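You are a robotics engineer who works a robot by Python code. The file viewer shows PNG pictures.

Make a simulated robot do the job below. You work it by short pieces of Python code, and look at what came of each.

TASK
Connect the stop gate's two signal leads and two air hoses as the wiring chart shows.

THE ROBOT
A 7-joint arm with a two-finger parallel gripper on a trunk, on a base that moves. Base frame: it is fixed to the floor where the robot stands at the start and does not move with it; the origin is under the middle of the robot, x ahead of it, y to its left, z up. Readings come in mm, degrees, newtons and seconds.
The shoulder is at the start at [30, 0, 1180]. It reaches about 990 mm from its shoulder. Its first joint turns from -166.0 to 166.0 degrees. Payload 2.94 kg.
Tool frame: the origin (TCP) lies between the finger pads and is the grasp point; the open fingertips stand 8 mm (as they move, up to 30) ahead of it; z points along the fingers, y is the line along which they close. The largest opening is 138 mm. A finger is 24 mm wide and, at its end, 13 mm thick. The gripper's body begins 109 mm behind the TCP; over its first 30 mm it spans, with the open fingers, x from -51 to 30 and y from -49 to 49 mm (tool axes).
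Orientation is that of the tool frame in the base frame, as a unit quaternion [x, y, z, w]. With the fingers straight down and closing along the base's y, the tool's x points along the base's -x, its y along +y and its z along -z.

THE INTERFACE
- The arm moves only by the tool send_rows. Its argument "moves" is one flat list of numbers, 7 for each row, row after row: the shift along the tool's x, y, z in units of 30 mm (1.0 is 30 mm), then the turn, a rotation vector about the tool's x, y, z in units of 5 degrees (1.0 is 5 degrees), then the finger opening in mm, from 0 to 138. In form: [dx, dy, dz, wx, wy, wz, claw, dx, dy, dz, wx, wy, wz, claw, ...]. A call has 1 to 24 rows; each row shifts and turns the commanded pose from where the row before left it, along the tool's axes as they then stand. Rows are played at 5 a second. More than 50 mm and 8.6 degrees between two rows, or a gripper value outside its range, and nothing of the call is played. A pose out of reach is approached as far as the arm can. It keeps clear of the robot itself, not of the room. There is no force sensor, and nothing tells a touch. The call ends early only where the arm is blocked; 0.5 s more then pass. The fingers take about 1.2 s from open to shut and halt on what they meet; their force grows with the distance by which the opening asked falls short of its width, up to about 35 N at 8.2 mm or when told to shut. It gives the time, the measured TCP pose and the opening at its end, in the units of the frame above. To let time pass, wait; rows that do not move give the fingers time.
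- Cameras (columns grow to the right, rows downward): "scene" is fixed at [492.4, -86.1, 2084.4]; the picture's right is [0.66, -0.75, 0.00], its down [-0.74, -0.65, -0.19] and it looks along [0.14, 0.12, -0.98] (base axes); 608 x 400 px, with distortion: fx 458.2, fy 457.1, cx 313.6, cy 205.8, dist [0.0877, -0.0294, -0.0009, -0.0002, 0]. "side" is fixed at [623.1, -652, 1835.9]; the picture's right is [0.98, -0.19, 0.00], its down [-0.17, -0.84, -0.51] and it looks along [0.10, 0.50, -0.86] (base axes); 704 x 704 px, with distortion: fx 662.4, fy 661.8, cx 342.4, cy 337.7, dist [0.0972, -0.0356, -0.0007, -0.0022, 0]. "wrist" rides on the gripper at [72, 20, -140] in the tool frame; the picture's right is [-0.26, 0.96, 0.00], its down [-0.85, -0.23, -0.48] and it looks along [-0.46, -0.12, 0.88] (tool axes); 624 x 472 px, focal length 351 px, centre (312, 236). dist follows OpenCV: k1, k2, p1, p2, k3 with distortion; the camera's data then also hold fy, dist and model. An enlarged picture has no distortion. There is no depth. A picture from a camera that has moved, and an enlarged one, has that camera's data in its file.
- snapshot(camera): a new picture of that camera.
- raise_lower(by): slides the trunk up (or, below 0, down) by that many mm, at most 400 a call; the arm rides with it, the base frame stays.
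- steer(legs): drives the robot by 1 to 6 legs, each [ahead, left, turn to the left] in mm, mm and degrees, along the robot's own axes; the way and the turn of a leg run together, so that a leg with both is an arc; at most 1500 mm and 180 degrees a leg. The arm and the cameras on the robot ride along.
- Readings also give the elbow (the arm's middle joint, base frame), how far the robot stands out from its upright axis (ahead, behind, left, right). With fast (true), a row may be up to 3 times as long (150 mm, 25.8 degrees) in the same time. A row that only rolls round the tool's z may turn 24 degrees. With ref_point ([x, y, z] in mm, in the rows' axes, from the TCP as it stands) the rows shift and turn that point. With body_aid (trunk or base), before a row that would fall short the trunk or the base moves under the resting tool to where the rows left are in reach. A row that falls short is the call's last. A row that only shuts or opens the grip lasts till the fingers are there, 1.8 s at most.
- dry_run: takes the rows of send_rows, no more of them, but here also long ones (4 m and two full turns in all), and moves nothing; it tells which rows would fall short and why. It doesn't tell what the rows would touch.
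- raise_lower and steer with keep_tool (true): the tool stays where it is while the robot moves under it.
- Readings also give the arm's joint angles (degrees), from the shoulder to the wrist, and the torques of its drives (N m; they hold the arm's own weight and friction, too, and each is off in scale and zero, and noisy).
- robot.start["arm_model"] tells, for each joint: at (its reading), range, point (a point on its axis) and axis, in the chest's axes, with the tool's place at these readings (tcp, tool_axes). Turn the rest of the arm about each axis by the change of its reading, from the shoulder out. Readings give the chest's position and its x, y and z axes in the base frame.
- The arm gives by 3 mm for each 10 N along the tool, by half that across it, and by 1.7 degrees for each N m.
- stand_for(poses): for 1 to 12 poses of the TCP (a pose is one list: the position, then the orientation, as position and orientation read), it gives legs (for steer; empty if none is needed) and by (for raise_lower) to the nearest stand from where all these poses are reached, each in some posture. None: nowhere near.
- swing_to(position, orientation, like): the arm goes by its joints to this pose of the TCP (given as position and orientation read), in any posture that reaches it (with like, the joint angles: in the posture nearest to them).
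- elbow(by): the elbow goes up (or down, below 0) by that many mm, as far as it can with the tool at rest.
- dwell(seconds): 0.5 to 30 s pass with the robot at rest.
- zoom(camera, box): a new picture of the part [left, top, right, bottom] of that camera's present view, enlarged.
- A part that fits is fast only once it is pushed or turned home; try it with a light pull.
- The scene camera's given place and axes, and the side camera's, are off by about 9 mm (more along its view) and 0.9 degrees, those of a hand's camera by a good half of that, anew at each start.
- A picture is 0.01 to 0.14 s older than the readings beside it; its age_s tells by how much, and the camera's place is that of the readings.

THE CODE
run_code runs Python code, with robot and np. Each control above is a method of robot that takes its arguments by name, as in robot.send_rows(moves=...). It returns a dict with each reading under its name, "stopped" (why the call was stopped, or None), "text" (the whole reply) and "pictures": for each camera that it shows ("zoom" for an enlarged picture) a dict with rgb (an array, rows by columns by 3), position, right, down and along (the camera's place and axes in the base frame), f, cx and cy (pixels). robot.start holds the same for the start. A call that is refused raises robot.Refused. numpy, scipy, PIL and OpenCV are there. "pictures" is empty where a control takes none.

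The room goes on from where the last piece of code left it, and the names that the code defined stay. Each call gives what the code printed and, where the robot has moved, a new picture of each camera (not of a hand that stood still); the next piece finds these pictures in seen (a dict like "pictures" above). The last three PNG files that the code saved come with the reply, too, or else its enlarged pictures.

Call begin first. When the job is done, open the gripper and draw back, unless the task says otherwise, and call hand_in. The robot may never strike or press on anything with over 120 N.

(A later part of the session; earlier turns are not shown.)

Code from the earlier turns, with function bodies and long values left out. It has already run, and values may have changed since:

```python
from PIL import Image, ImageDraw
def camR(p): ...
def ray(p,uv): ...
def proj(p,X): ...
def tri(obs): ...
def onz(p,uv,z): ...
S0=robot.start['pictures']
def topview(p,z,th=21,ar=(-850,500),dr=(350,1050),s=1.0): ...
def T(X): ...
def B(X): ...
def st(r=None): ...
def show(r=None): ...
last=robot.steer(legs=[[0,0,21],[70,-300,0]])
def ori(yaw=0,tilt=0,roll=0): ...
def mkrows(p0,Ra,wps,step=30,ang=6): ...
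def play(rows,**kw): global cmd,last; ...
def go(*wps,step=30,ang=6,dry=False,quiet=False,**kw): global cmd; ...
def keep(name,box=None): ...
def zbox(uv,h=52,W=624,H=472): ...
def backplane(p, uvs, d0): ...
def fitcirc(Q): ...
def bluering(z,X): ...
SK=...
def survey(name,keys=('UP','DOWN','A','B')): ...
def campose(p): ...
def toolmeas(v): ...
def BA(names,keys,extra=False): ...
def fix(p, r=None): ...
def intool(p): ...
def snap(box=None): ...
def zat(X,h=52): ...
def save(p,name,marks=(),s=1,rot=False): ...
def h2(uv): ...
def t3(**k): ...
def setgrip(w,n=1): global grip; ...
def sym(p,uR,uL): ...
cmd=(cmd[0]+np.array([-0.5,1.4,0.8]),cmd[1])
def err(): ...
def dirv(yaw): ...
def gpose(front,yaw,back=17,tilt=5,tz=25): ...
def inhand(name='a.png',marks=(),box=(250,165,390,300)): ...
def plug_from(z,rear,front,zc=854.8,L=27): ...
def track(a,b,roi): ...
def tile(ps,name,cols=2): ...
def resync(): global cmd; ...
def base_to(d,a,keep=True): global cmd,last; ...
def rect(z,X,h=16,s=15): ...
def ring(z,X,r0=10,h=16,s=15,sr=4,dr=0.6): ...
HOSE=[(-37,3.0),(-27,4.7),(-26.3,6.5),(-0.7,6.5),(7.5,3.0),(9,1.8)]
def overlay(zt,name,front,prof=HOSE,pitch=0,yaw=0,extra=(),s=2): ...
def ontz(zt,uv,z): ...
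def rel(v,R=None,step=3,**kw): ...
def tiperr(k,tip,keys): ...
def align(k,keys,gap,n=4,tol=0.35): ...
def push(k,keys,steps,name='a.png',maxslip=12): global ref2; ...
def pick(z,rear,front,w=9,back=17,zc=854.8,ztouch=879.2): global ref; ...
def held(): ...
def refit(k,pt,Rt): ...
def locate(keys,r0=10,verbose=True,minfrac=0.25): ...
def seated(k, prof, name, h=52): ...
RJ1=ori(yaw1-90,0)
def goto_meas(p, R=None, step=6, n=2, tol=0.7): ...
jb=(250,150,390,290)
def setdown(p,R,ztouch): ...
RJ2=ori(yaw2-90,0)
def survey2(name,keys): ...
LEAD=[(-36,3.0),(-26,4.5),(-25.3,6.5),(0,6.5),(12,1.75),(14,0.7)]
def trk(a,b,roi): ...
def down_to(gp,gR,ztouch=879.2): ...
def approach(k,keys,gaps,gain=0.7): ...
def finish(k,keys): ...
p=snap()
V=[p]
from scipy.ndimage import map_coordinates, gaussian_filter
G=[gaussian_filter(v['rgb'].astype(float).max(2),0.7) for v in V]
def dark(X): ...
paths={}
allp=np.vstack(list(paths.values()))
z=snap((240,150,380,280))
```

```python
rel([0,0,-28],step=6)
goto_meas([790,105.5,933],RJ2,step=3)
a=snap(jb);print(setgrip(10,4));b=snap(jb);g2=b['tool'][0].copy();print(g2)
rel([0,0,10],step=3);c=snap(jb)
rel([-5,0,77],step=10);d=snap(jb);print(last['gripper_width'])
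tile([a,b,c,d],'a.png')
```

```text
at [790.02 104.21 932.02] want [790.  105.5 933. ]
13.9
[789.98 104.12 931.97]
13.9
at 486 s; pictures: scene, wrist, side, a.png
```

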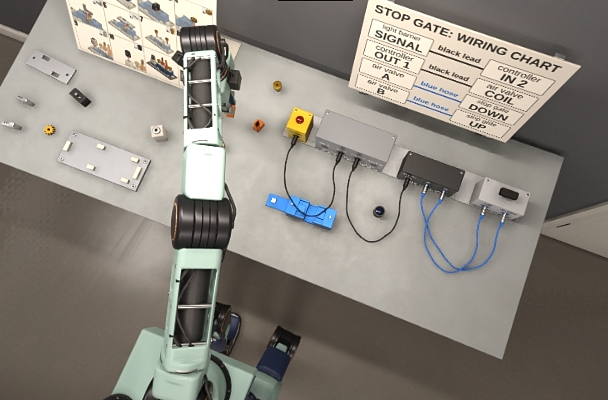

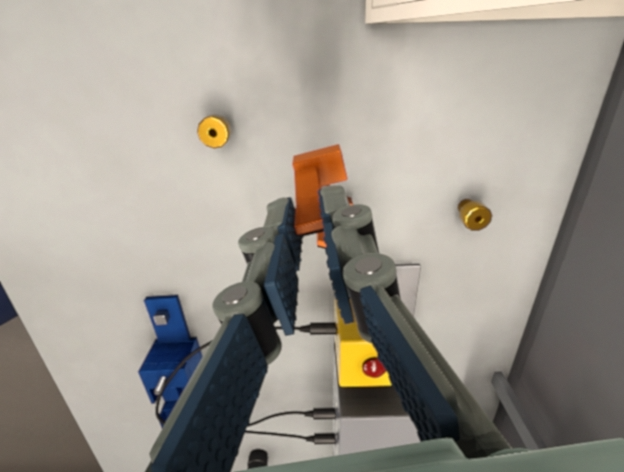

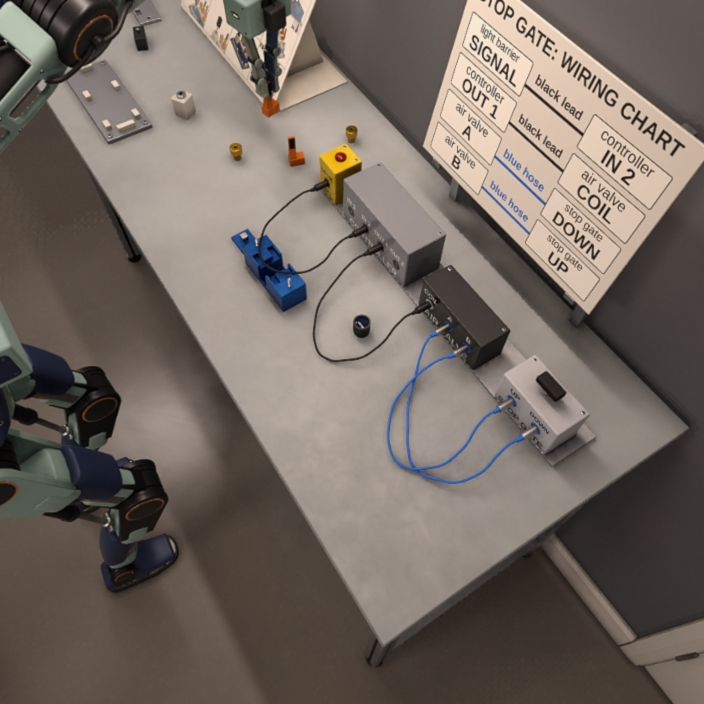

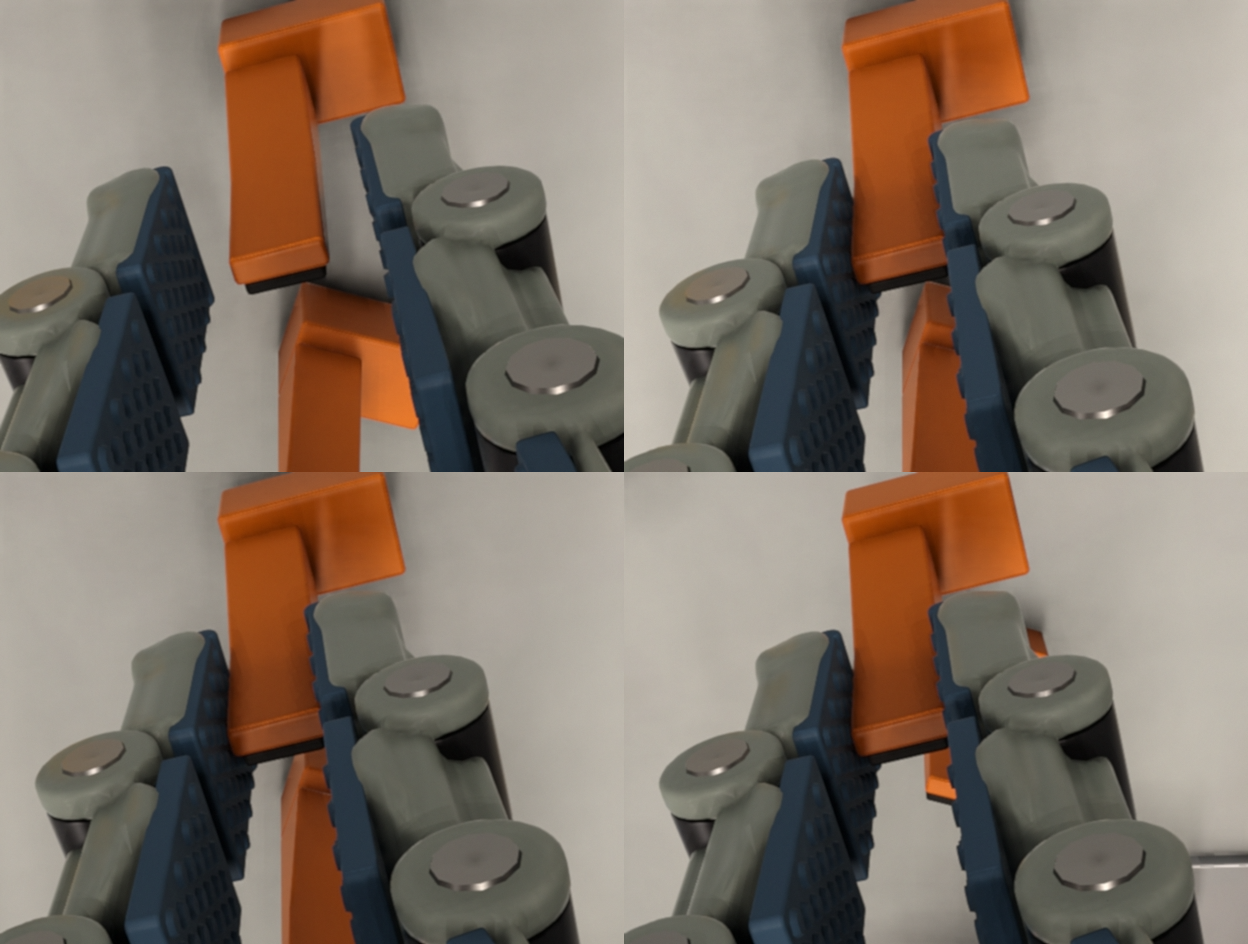

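```python
go((np.array([735,85,1025]),RJ2),(np.array([699,-100,1025]),RJ2),(np.array([698,-186,1015]),RJ2),(np.array([698,-186,990]),RJ2),step=15)
goto_meas([698.8,-187,988],RJ2,step=3,n=1)
z=snap((230,100,410,280));save(z,'a.png',paths['in2'],1)
z=robot.zoom(camera='side',box=[265,195,385,315]);save(z['pictures']['zoom'],'b.png',[],1)
```

```text
t 491.5 tcp [ 698.46 -187.88  988.9 ] x [-0.23  0.97  0.  ] z [ 0.  0. -1.] w 13.9 J [28.2, 41.8, 29.0, 87.6, -22.6, 56.5, 83.5] base [ 117.9  -101.38] 20.8 trunk [-399.0, 54.0] stop None
at [ 697.93 -186.2   988.33] want [ 698.8 -187.   988. ]
at 492 s; pictures: scene, wrist, side, a.png, b.png
```

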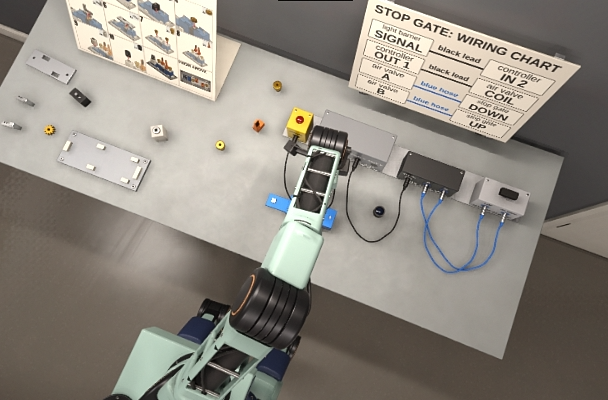

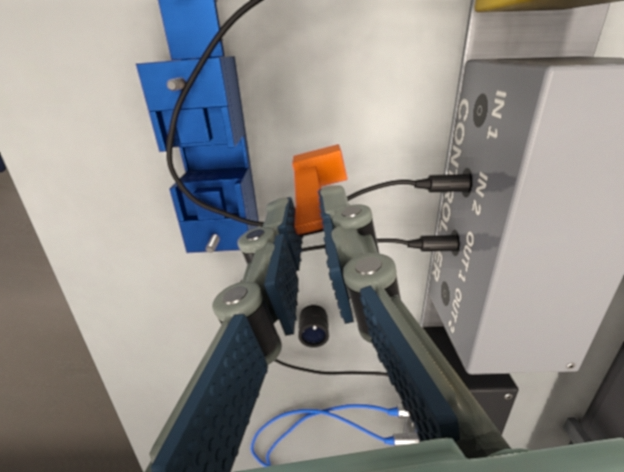

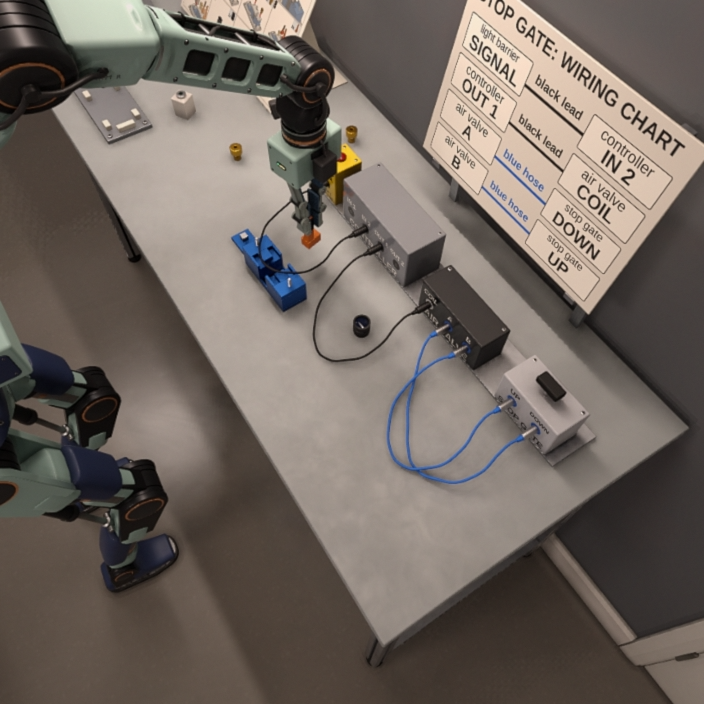

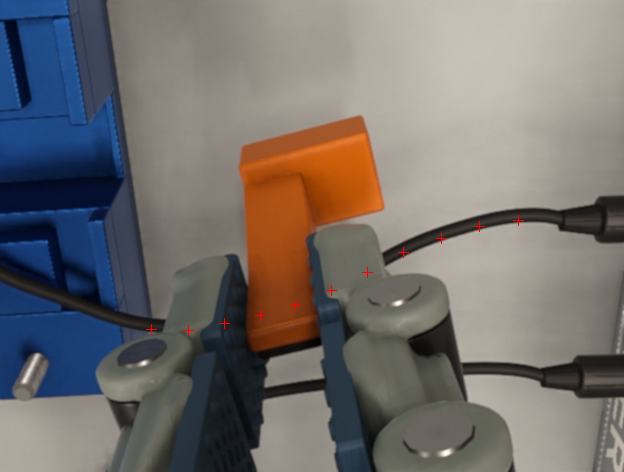

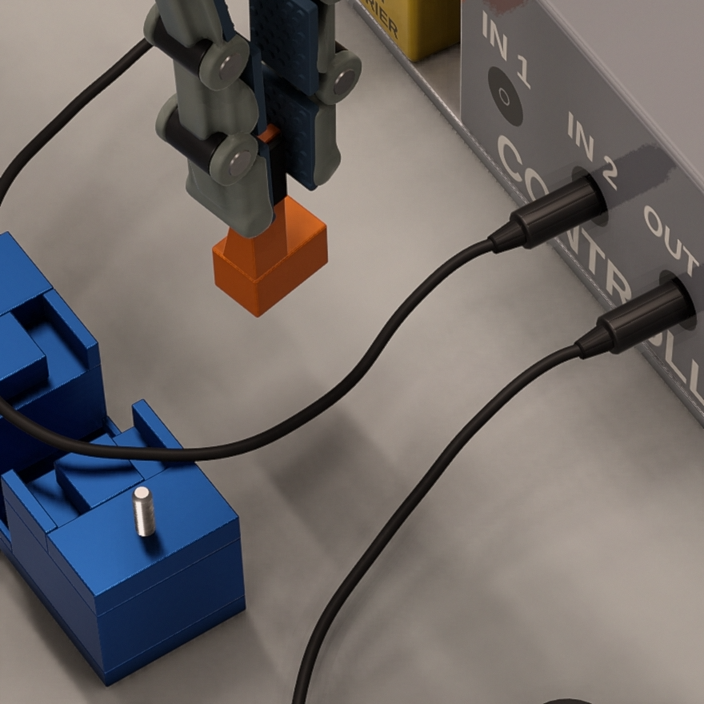

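```python
off=cmd[0]-snap()['tool'][0]
go((np.array([698.8,-188,945])+off,RJ2),step=6,quiet=True)
go((np.array([698.8,-197,942])+off,RJ2),step=3,quiet=True)
z=robot.zoom(camera='side',box=[265,195,385,315]);save(z['pictures']['zoom'],'b.png',[],1)
setdown([698.8,-197],RJ2,932.2)
z=robot.zoom(camera='side',box=[265,195,385,315]);save(z['pictures']['zoom'],'c.png',[],1)
```

```text
at [ 699.   -195.73  935.52] want [ 698.8 -197.   935.2]
[ 699.07 -195.87  933.61] [1.26, -11.36, 2.5, -4.98, -0.31, -0.19, -0.03]
at 500 s; pictures: scene, wrist, side, b.png, a.png, c.png
```

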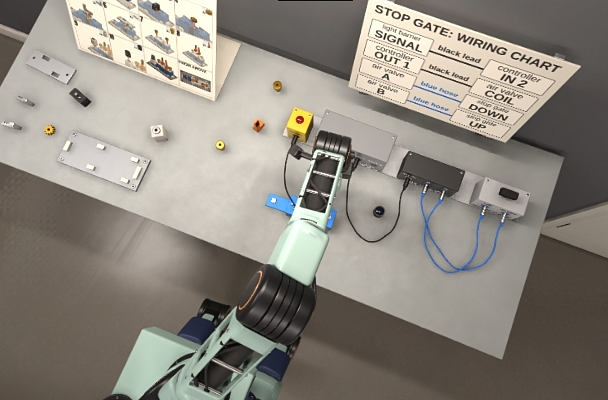

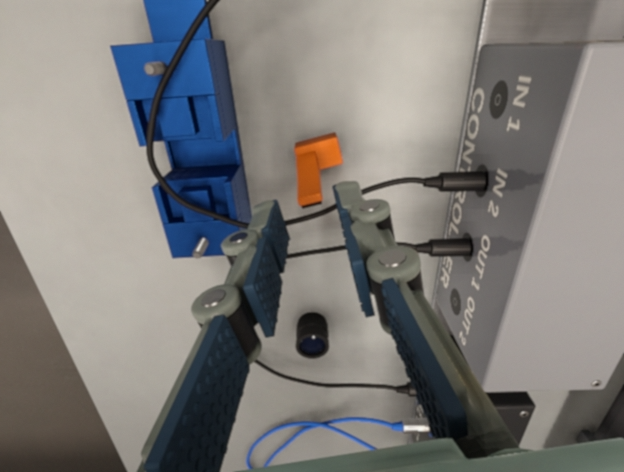

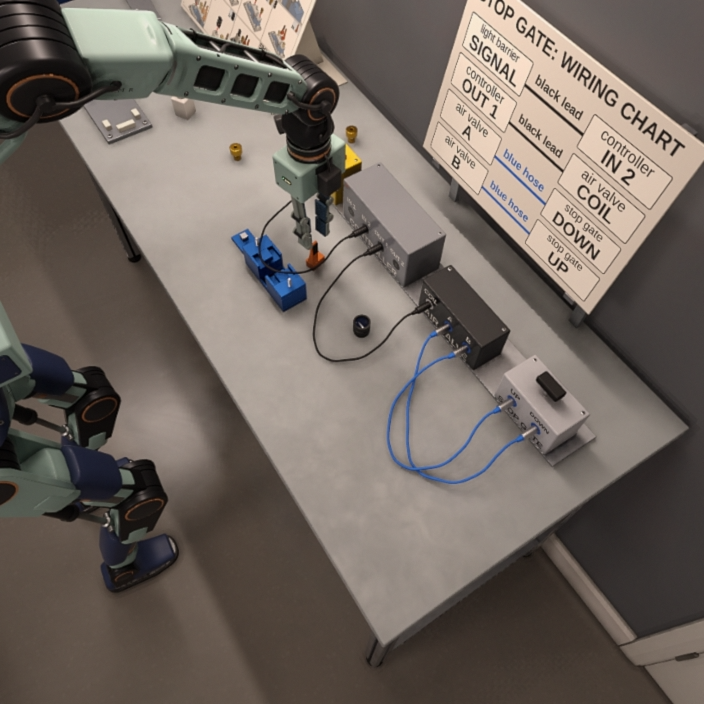

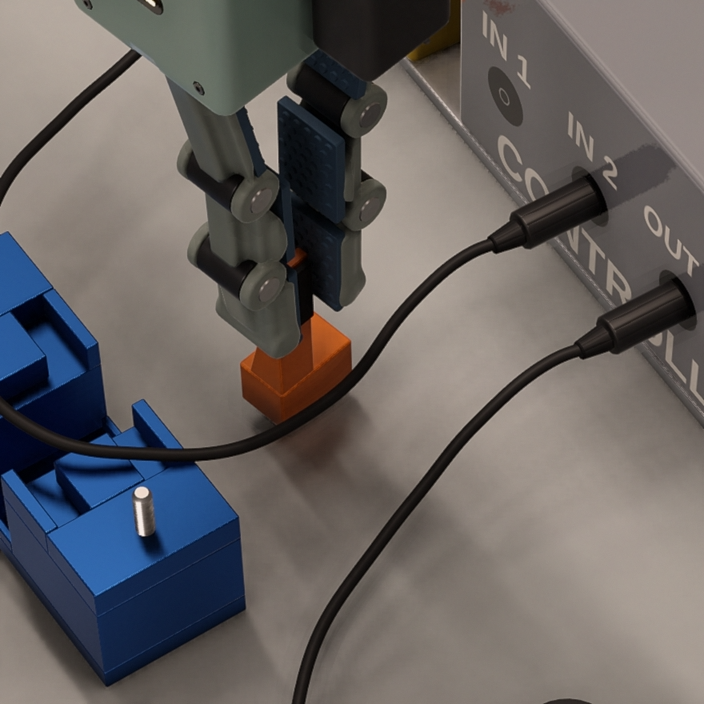

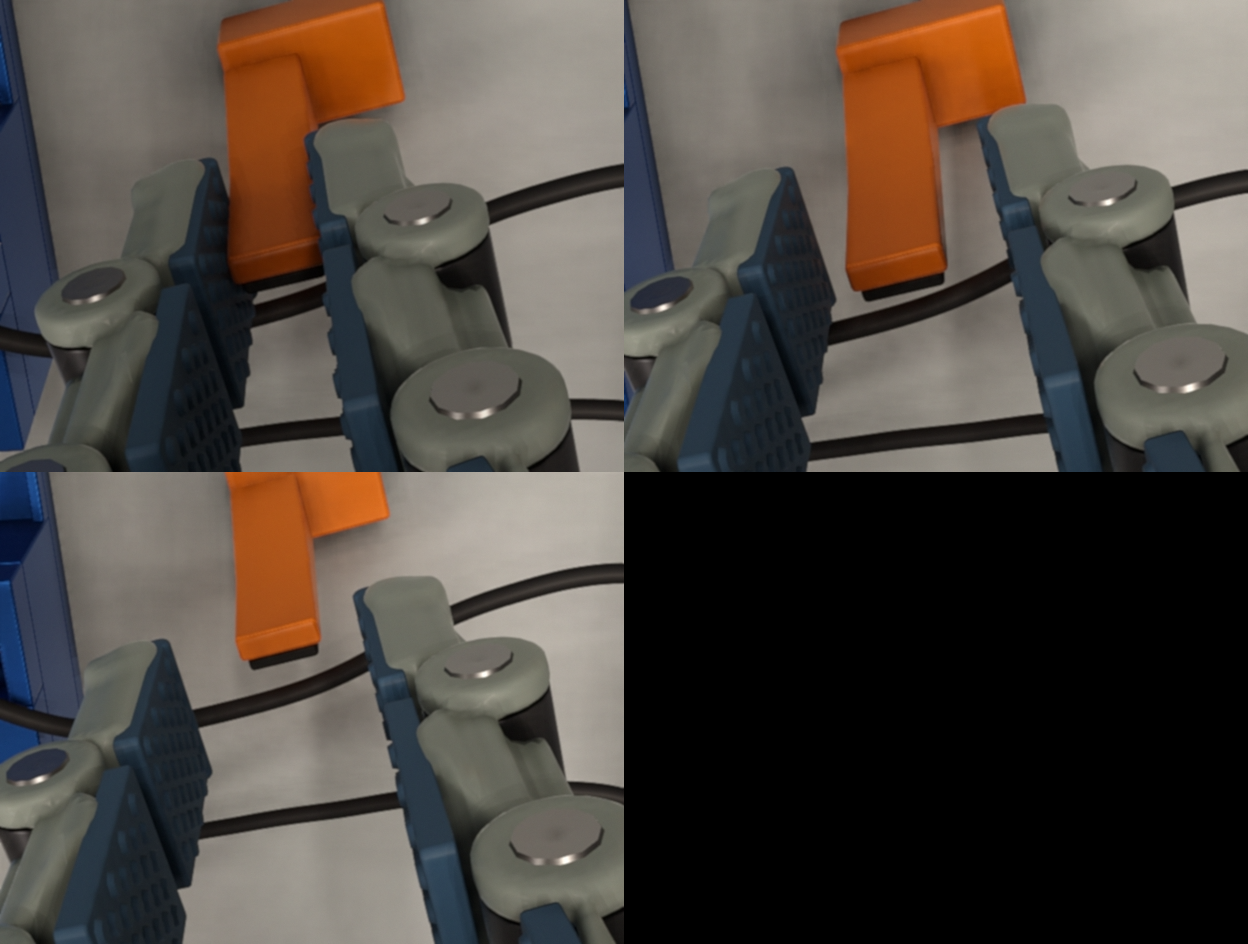

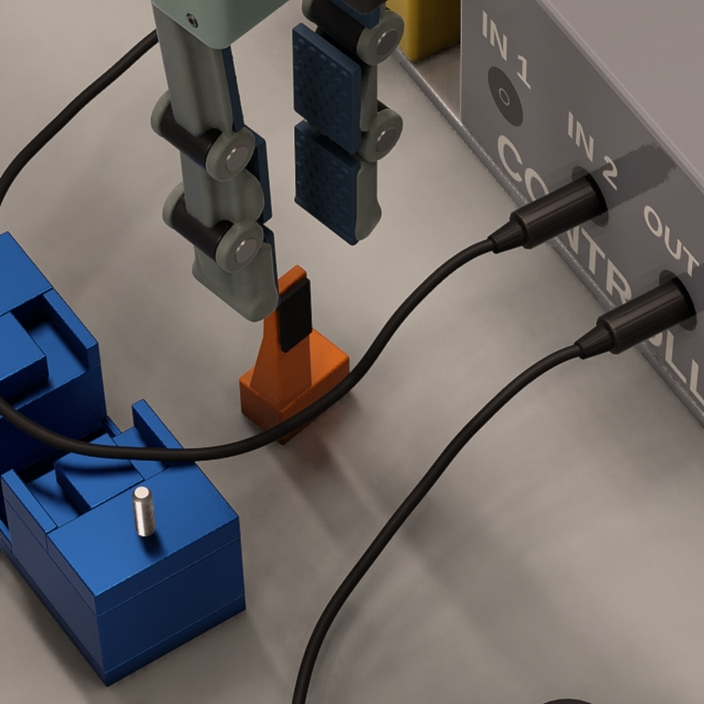

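```python
go((np.array([699,-196,1020]),RJ2),(np.array([740,-20,1020]),RJ1),(np.array([795,45,1005]),RJ1),(np.array([795,45,965]),RJ1),step=22,ang=6)
goto_meas([795.5,45,965],RJ1,n=1)
z=snap((240,150,380,280));save(z,'a.png',[[795.5,45,922]],1)
```

```text
t 504.2 tcp [795.72  42.89 963.7 ] x [0.32 0.95 0.  ] z [-0.  0. -1.] w 28.3 J [-3.6, 60.5, 21.6, 53.3, -20.1, 69.4, 130.2] base [ 117.9  -101.38] 20.8 trunk [-399.0, 54.0] stop None
at [795.39  45.3  965.12] want [795.5  45.  965. ]
at 505 s; pictures: scene, wrist, side, a.png
```

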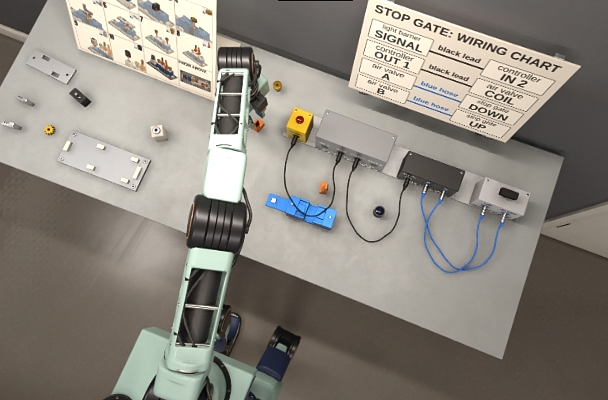

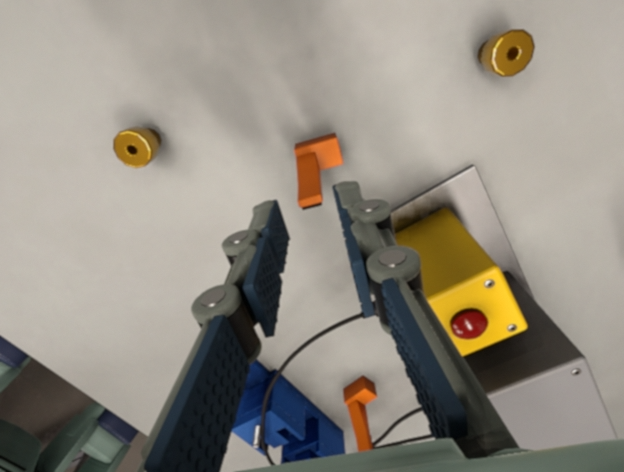

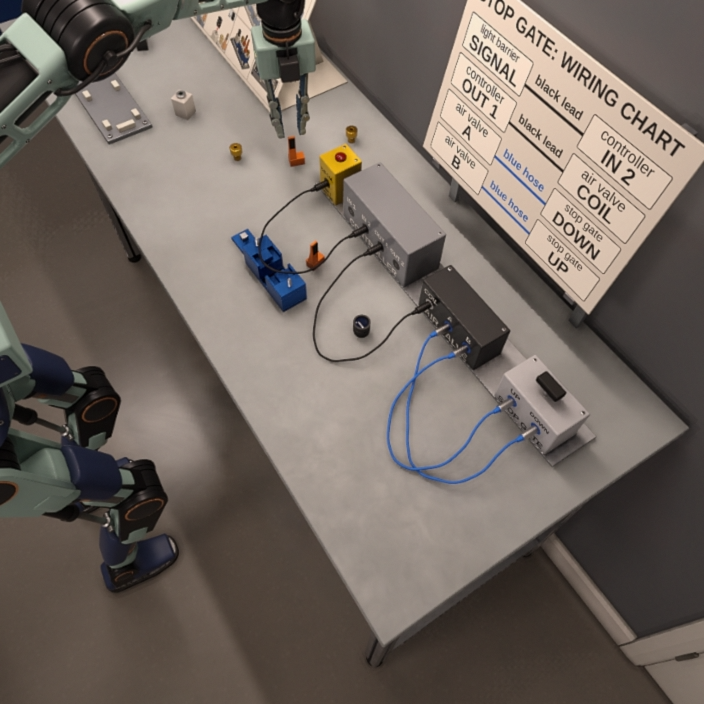

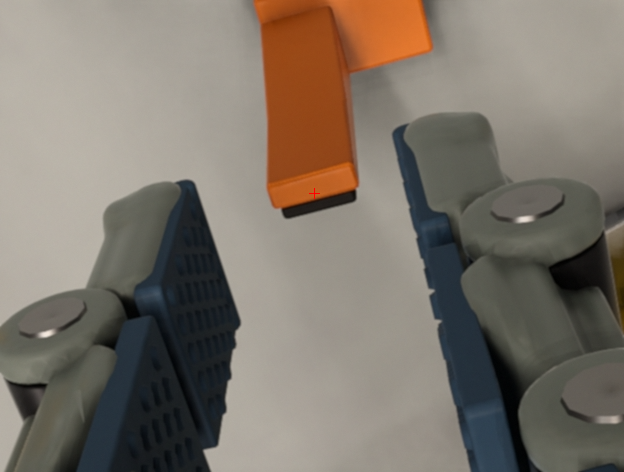

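```python
rel([0,0,-28],step=6)
goto_meas([795.5,45,933],RJ1,step=3)
a=snap(jb);w=setgrip(10,4);print(w);b=snap(jb);g1=b['tool'][0].copy();print(g1)
rel([0,0,10],step=3);c=snap(jb)
rel([-5,0,77],step=10);d=snap(jb);print(last['gripper_width'])
tile([a,b,c,d],'a.png')
if last['gripper_width']>13 and np.abs(trk(b,d,(230,20,400,120))).max()<6:
    go((np.array([742,15,1022]),RJ1),(np.array([741,-101,1018]),RJ1),(np.array([741,-101,990]),RJ1),step=15)
    goto_meas([742,-102,988],RJ1,step=3,n=1)
    z=robot.zoom(camera='side',box=[255,160,375,280]);save(z['pictures']['zoom'],'b.png',[],1)
```

```text
at [793.81  46.89 933.26] want [795.5  45.  933. ]
14.1
[793.86  46.86 933.31]
14.1
t 514.7 tcp [ 743.38 -104.34  988.1 ] x [0.32 0.95 0.  ] z [-0.  0. -1.] w 14.1 J [13.1, 46.2, 21.8, 77.1, -18.1, 60.2, 119.7] base [ 117.9  -101.38] 20.8 trunk [-399.0, 54.0] stop None
at [ 742.02 -101.39  988.46] want [ 742 -102  988]
at 515 s; pictures: scene, wrist, side, a.png, b.png
```

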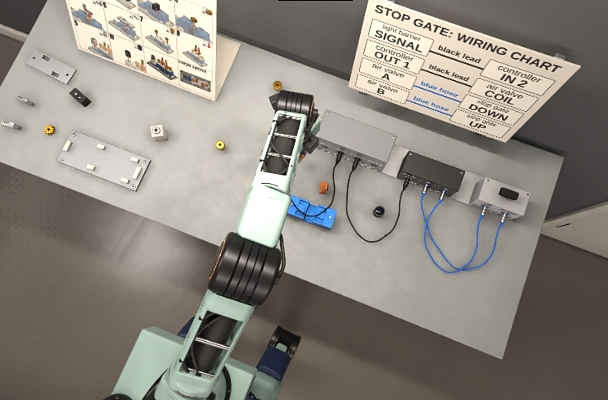

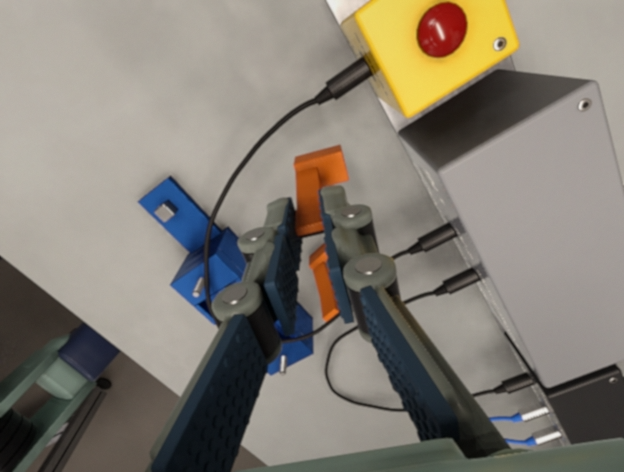

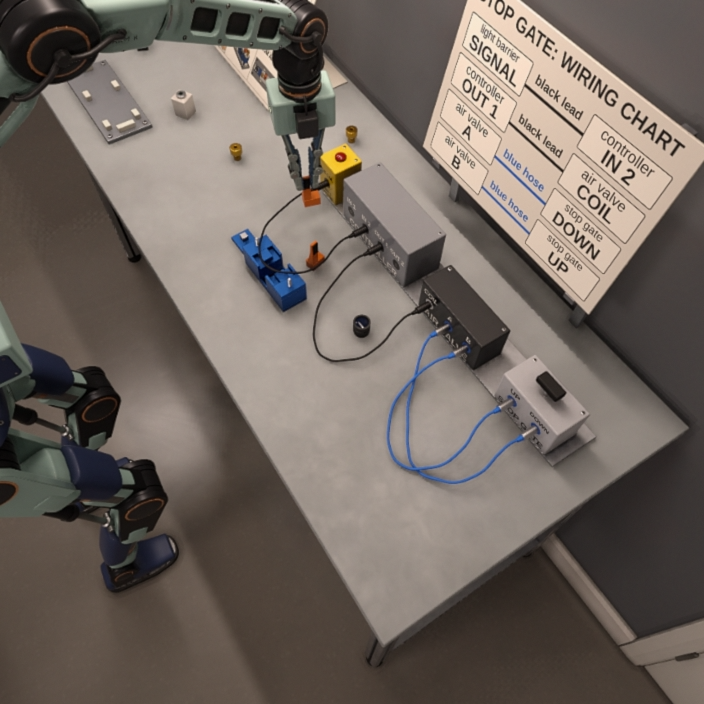

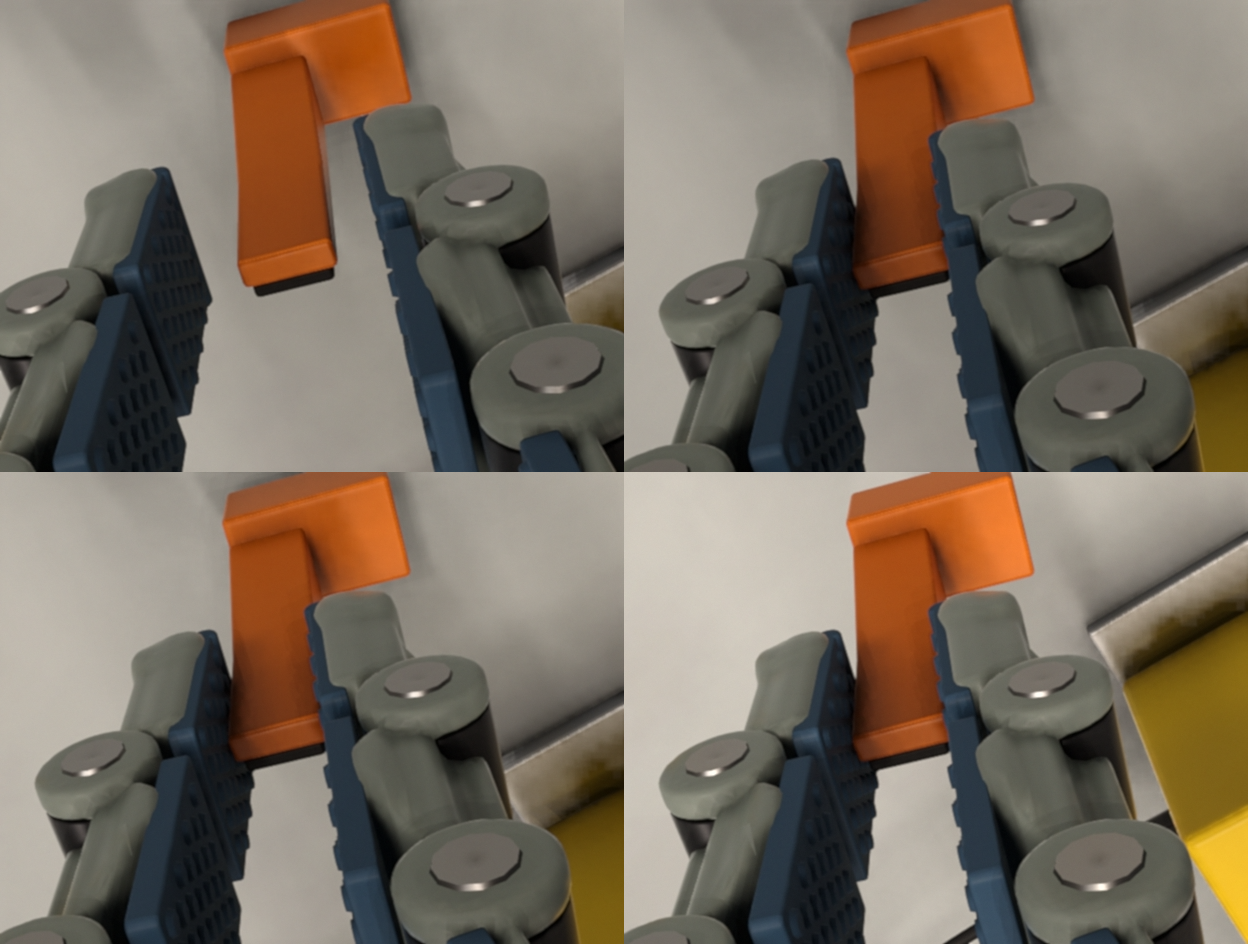

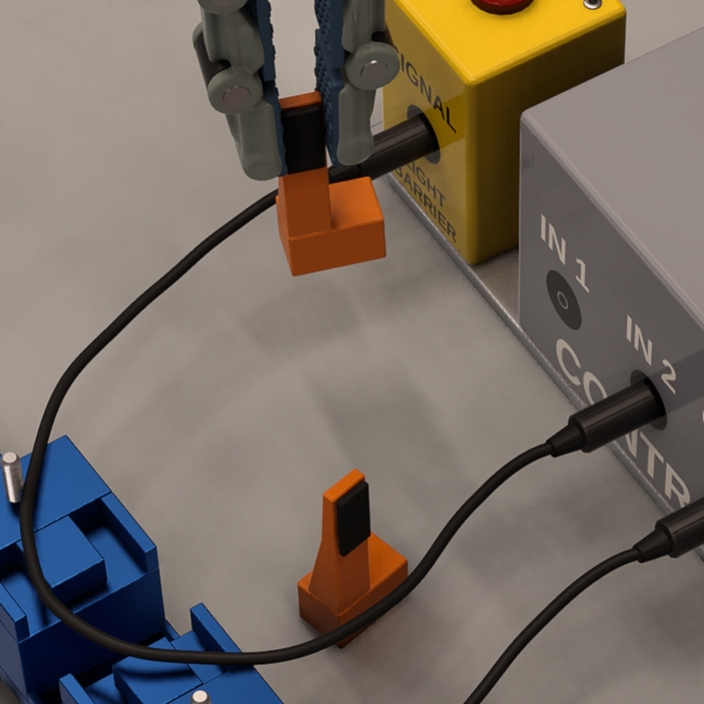

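```python
off=cmd[0]-snap()['tool'][0]
go((np.array([742,-101,946])+off,RJ1),step=6,quiet=True)
go((np.array([742,-93,942])+off,RJ1),step=3,quiet=True)
goto_meas([742,-93,937],RJ1,step=3,n=1)
e=snap()['tool'][0][2]-933.0
rel([0,0,-e-0.8],step=1.5);a=snap(jb);print(a['tool'][0],last['joint torques'])
e=a['tool'][0][2]-933.0
if e>0.6:
    rel([0,0,-min(e,1.5)],step=1.5);a=snap(jb);print(a['tool'][0],last['joint torques'])
setgrip(17,2);setgrip(28,2);b=snap(jb)
rel([0,0,35],step=8);c=snap(jb);tile([a,b,c],'a.png')
z=robot.zoom(camera='side',box=[255,160,375,280]);save(z['pictures']['zoom'],'b.png',[],1)
```

```text
at [740.85 -93.4  936.74] want [742 -93 937]
[741.99 -94.57 932.9 ] [-0.32, -12.58, 2.38, -5.56, 0.06, -0.08, -0.04]
at 523 s; pictures: scene, wrist, side, a.png, b.png
```

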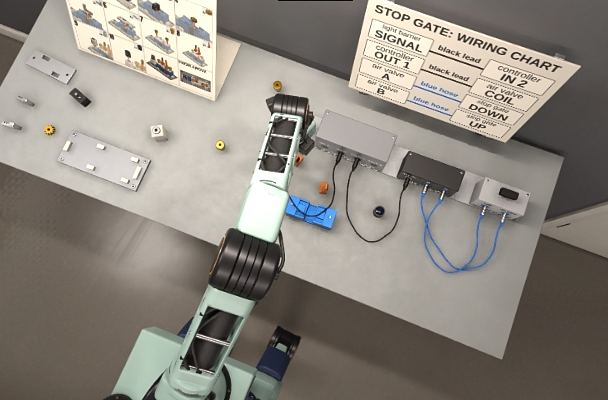

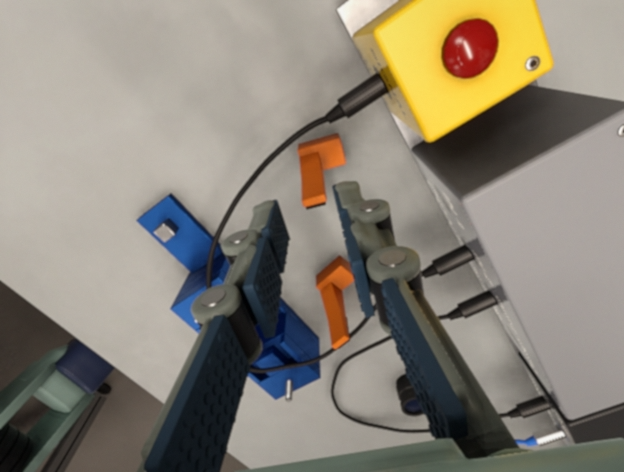

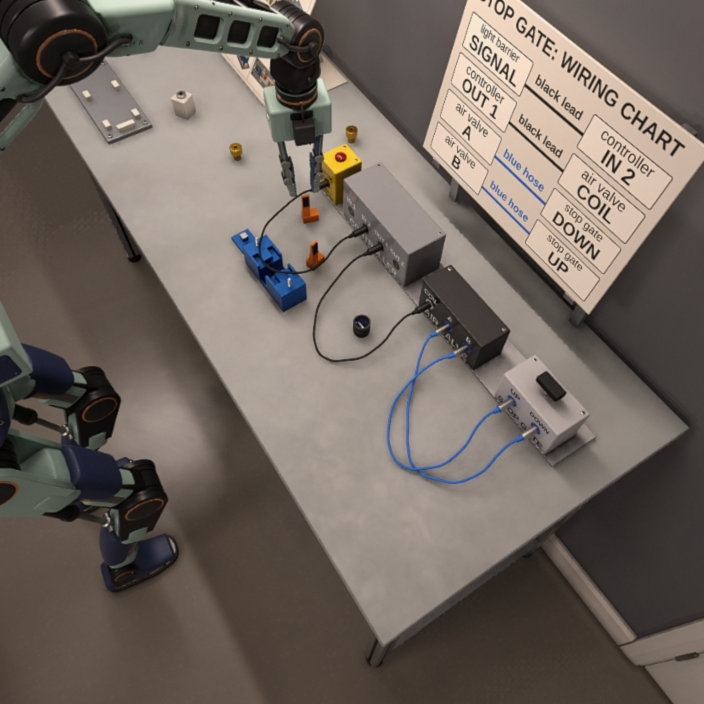

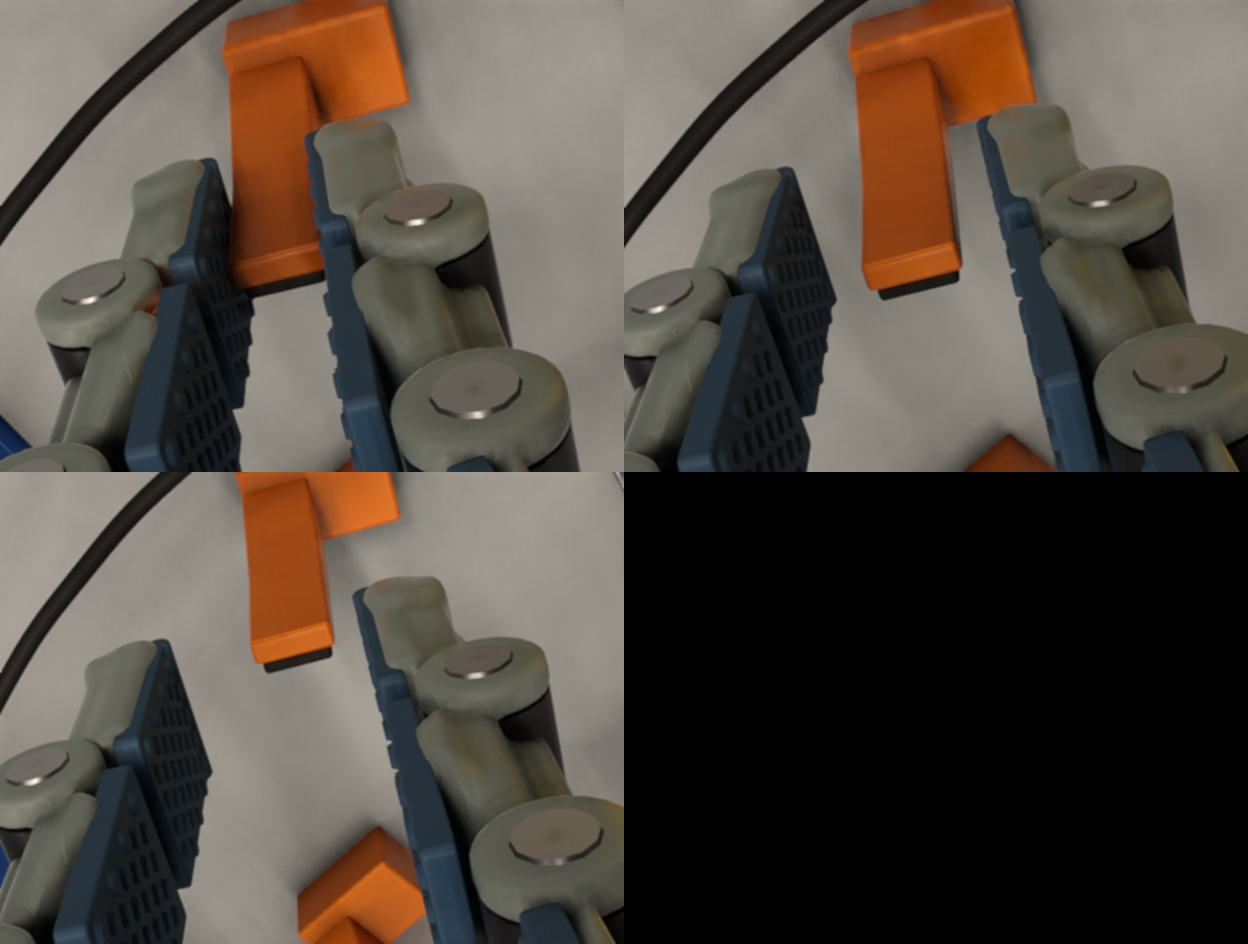

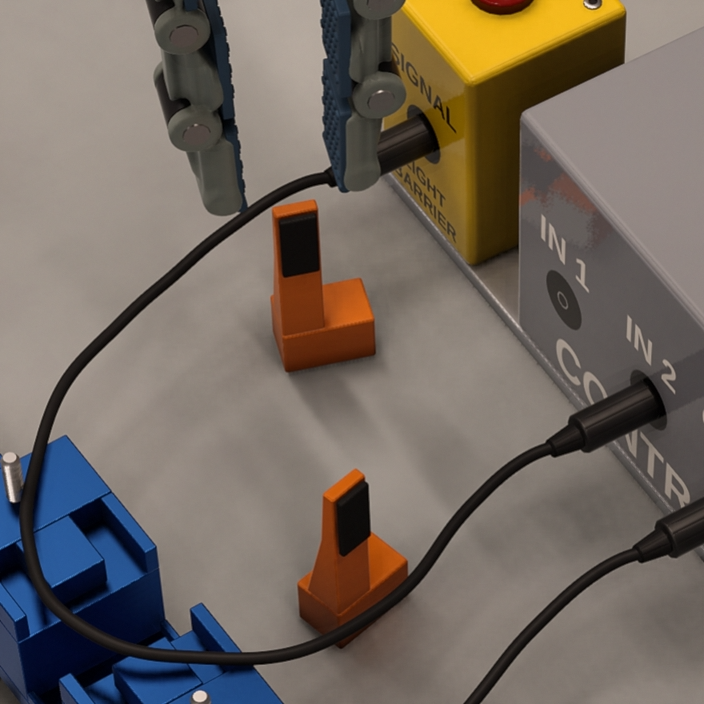

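```python
go((np.array([735,-94,1040]),RJ1),step=20,quiet=True)
setgrip(138,2)
go((np.array([715,-80,1040]),ori(0)),step=25,ang=8)
def chk(k,prof,h=45):
    z=zat(SK[k]-[15,0,0],h)
    try:
        X,r,e,f_=ring(z,SK[k],sr=3.5,dr=0.3);print(k,X-SK[k],round(r,2),round(e,3),round(f_,2))
    except Exception as ex:
        X=SK[k];print(k,ex)
    overlay(z,'/tmp/o.png',X,prof=prof,yaw=180,extra=[(X,10)],s=1)
    return np.array(Image.open('/tmp/o.png'))
ims=[chk('SIGNAL',LEAD)]
go((np.array([715,-225,1040]),ori(0)),step=25,quiet=True)
ims+=[chk('IN2',LEAD),chk('OUT1',LEAD)]
go((np.array([705,-420,1040]),ori(0)),step=25)
ims+=[chk('COIL',LEAD)]
Image.fromarray(np.vstack([np.hstack(ims[:2]),np.hstack(ims[2:])])).save('a.png')
ih=[chk('A',HOSE),chk('B',HOSE)]
Image.fromarray(np.hstack(ih)).save('b.png')
```

```text
t 528.3 tcp [ 715.07  -83.5  1040.  ] x [-1. -0. -0.] z [ 0. -0. -1.] w 137.6 J [26.8, 44.7, 46.8, 82.2, -33.8, 67.5, 24.3] base [ 117.9  -101.38] 20.8 trunk [-399.0, 54.0] stop None
SIGNAL [ 0.   -0.52 -0.2 ] 10.04 0.1 0.75
IN2 [ 0.    0.64 -0.13] 10.08 0.093 0.71
OUT1 [ 0.    0.59 -0.04] 10.01 0.072 0.72
t 532.1 tcp [ 708.46 -422.45 1040.3 ] x [-1.  0. -0.] z [ 0.  0. -1.] w 137.6 J [49.2, 56.3, 43.5, 57.3, -35.6, 77.9, -13.0] base [ 117.9  -101.38] 20.8 trunk [-399.0, 54.0] stop None
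COIL [0.   0.51 1.58] 10.23 0.042 0.72
A [0.   0.78 1.57] 10.13 0.025 0.69
B [0.   0.96 1.64] 10.13 0.022 0.68
at 532 s; pictures: scene, wrist, side, a.png, o.png, b.png
```

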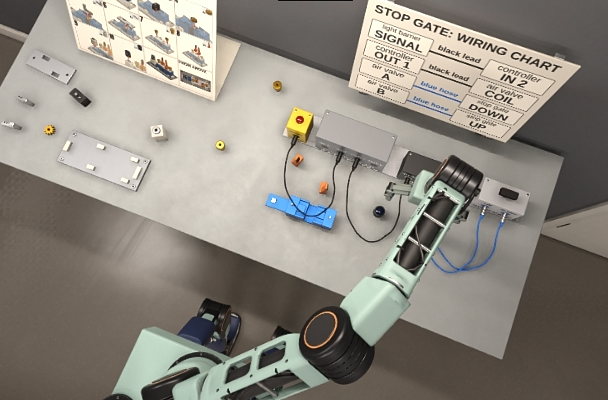

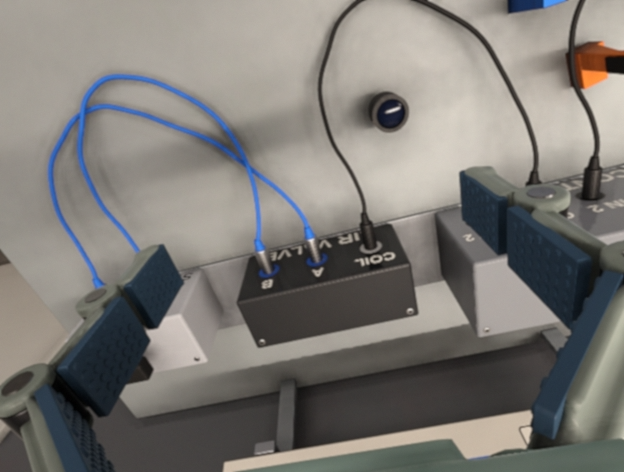

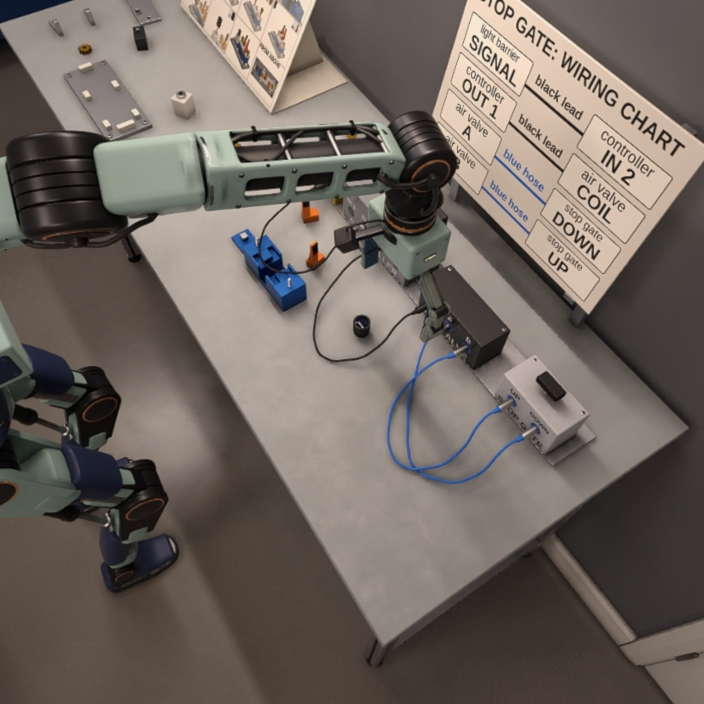

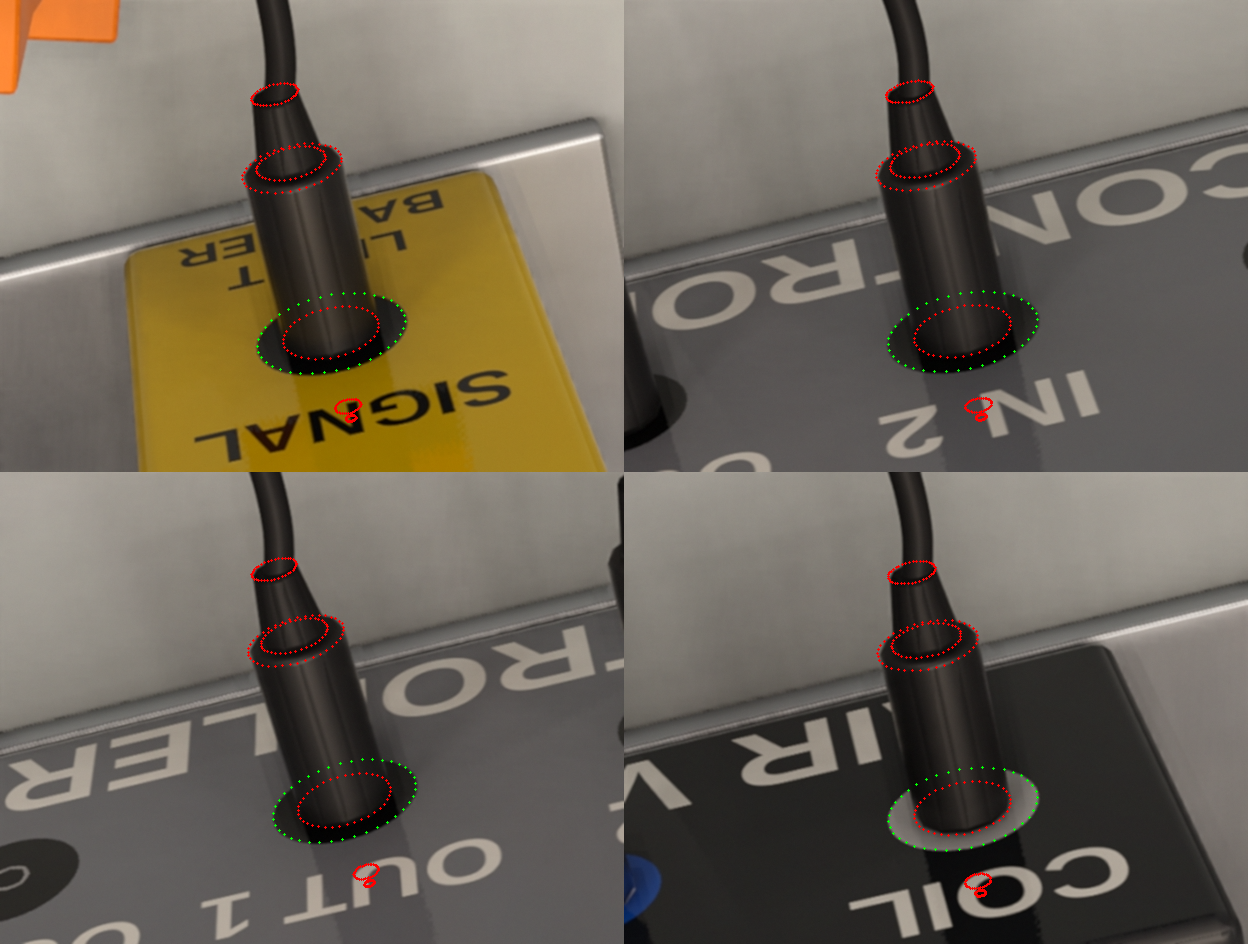

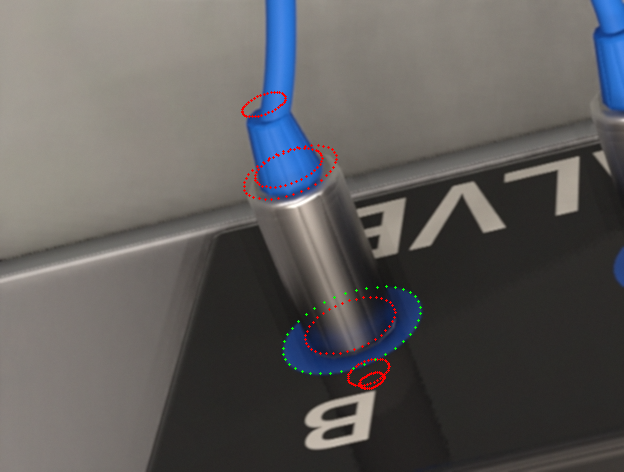

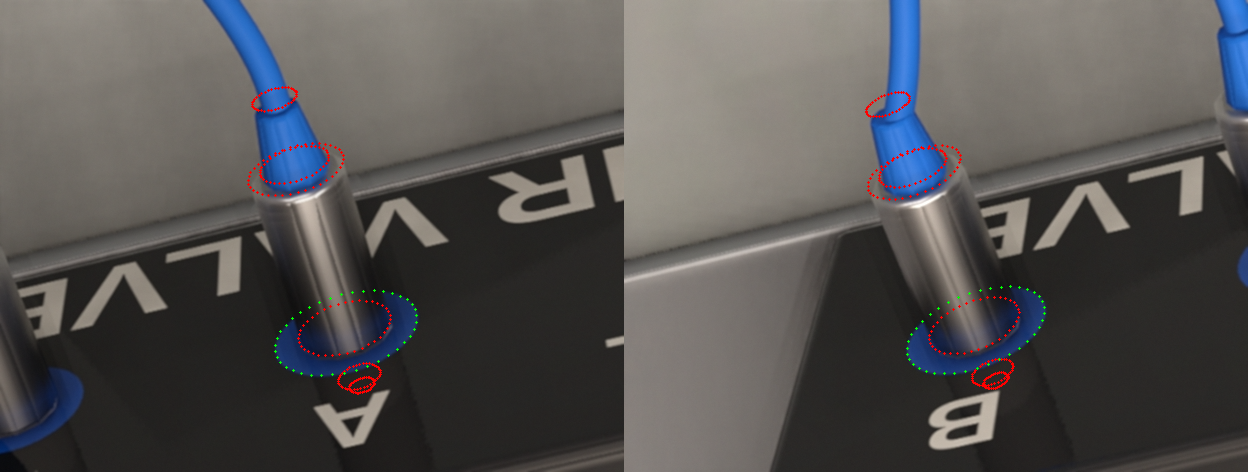

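```python
go((np.array([640,-330,1090]),ori(0)),(np.array([520,-130,1130]),ori(0)),step=30)
robot.dwell(seconds=3)
z1=robot.zoom(camera='side',box=[480,365,580,465])['pictures']['zoom']['rgb']
z2=robot.zoom(camera='side',box=[400,280,500,380])['pictures']['zoom']['rgb']
Image.fromarray(np.hstack([z2,z1])).save('a.png')
z3=robot.zoom(camera='scene',box=[340,0,590,164])['pictures']['zoom']['rgb']
z4=robot.zoom(camera='scene',box=[340,130,570,281])['pictures']['zoom']['rgb']
Image.fromarray(np.vstack([z3,z4])).resize((912,1200),Image.BICUBIC).save('b.png')
s=robot.snapshot(camera='scene')['pictures']['scene']['rgb']
Image.fromarray(np.vstack([S0['scene']['rgb'],s])).resize((1064,1400),Image.BICUBIC).save('c.png')
```

```text
t 535.1 tcp [ 520.04 -129.47 1128.4 ] x [-1.    0.01 -0.01] z [ 0.01 -0.   -1.  ] w 137.6 J [69.1, 4.7, 68.0, 116.7, -5.2, 61.3, 1.2] base [ 117.9  -101.38] 20.8 trunk [-399.0, 54.0] stop None
at 538 s; pictures: scene, wrist, side, a.png, b.png, c.png
```

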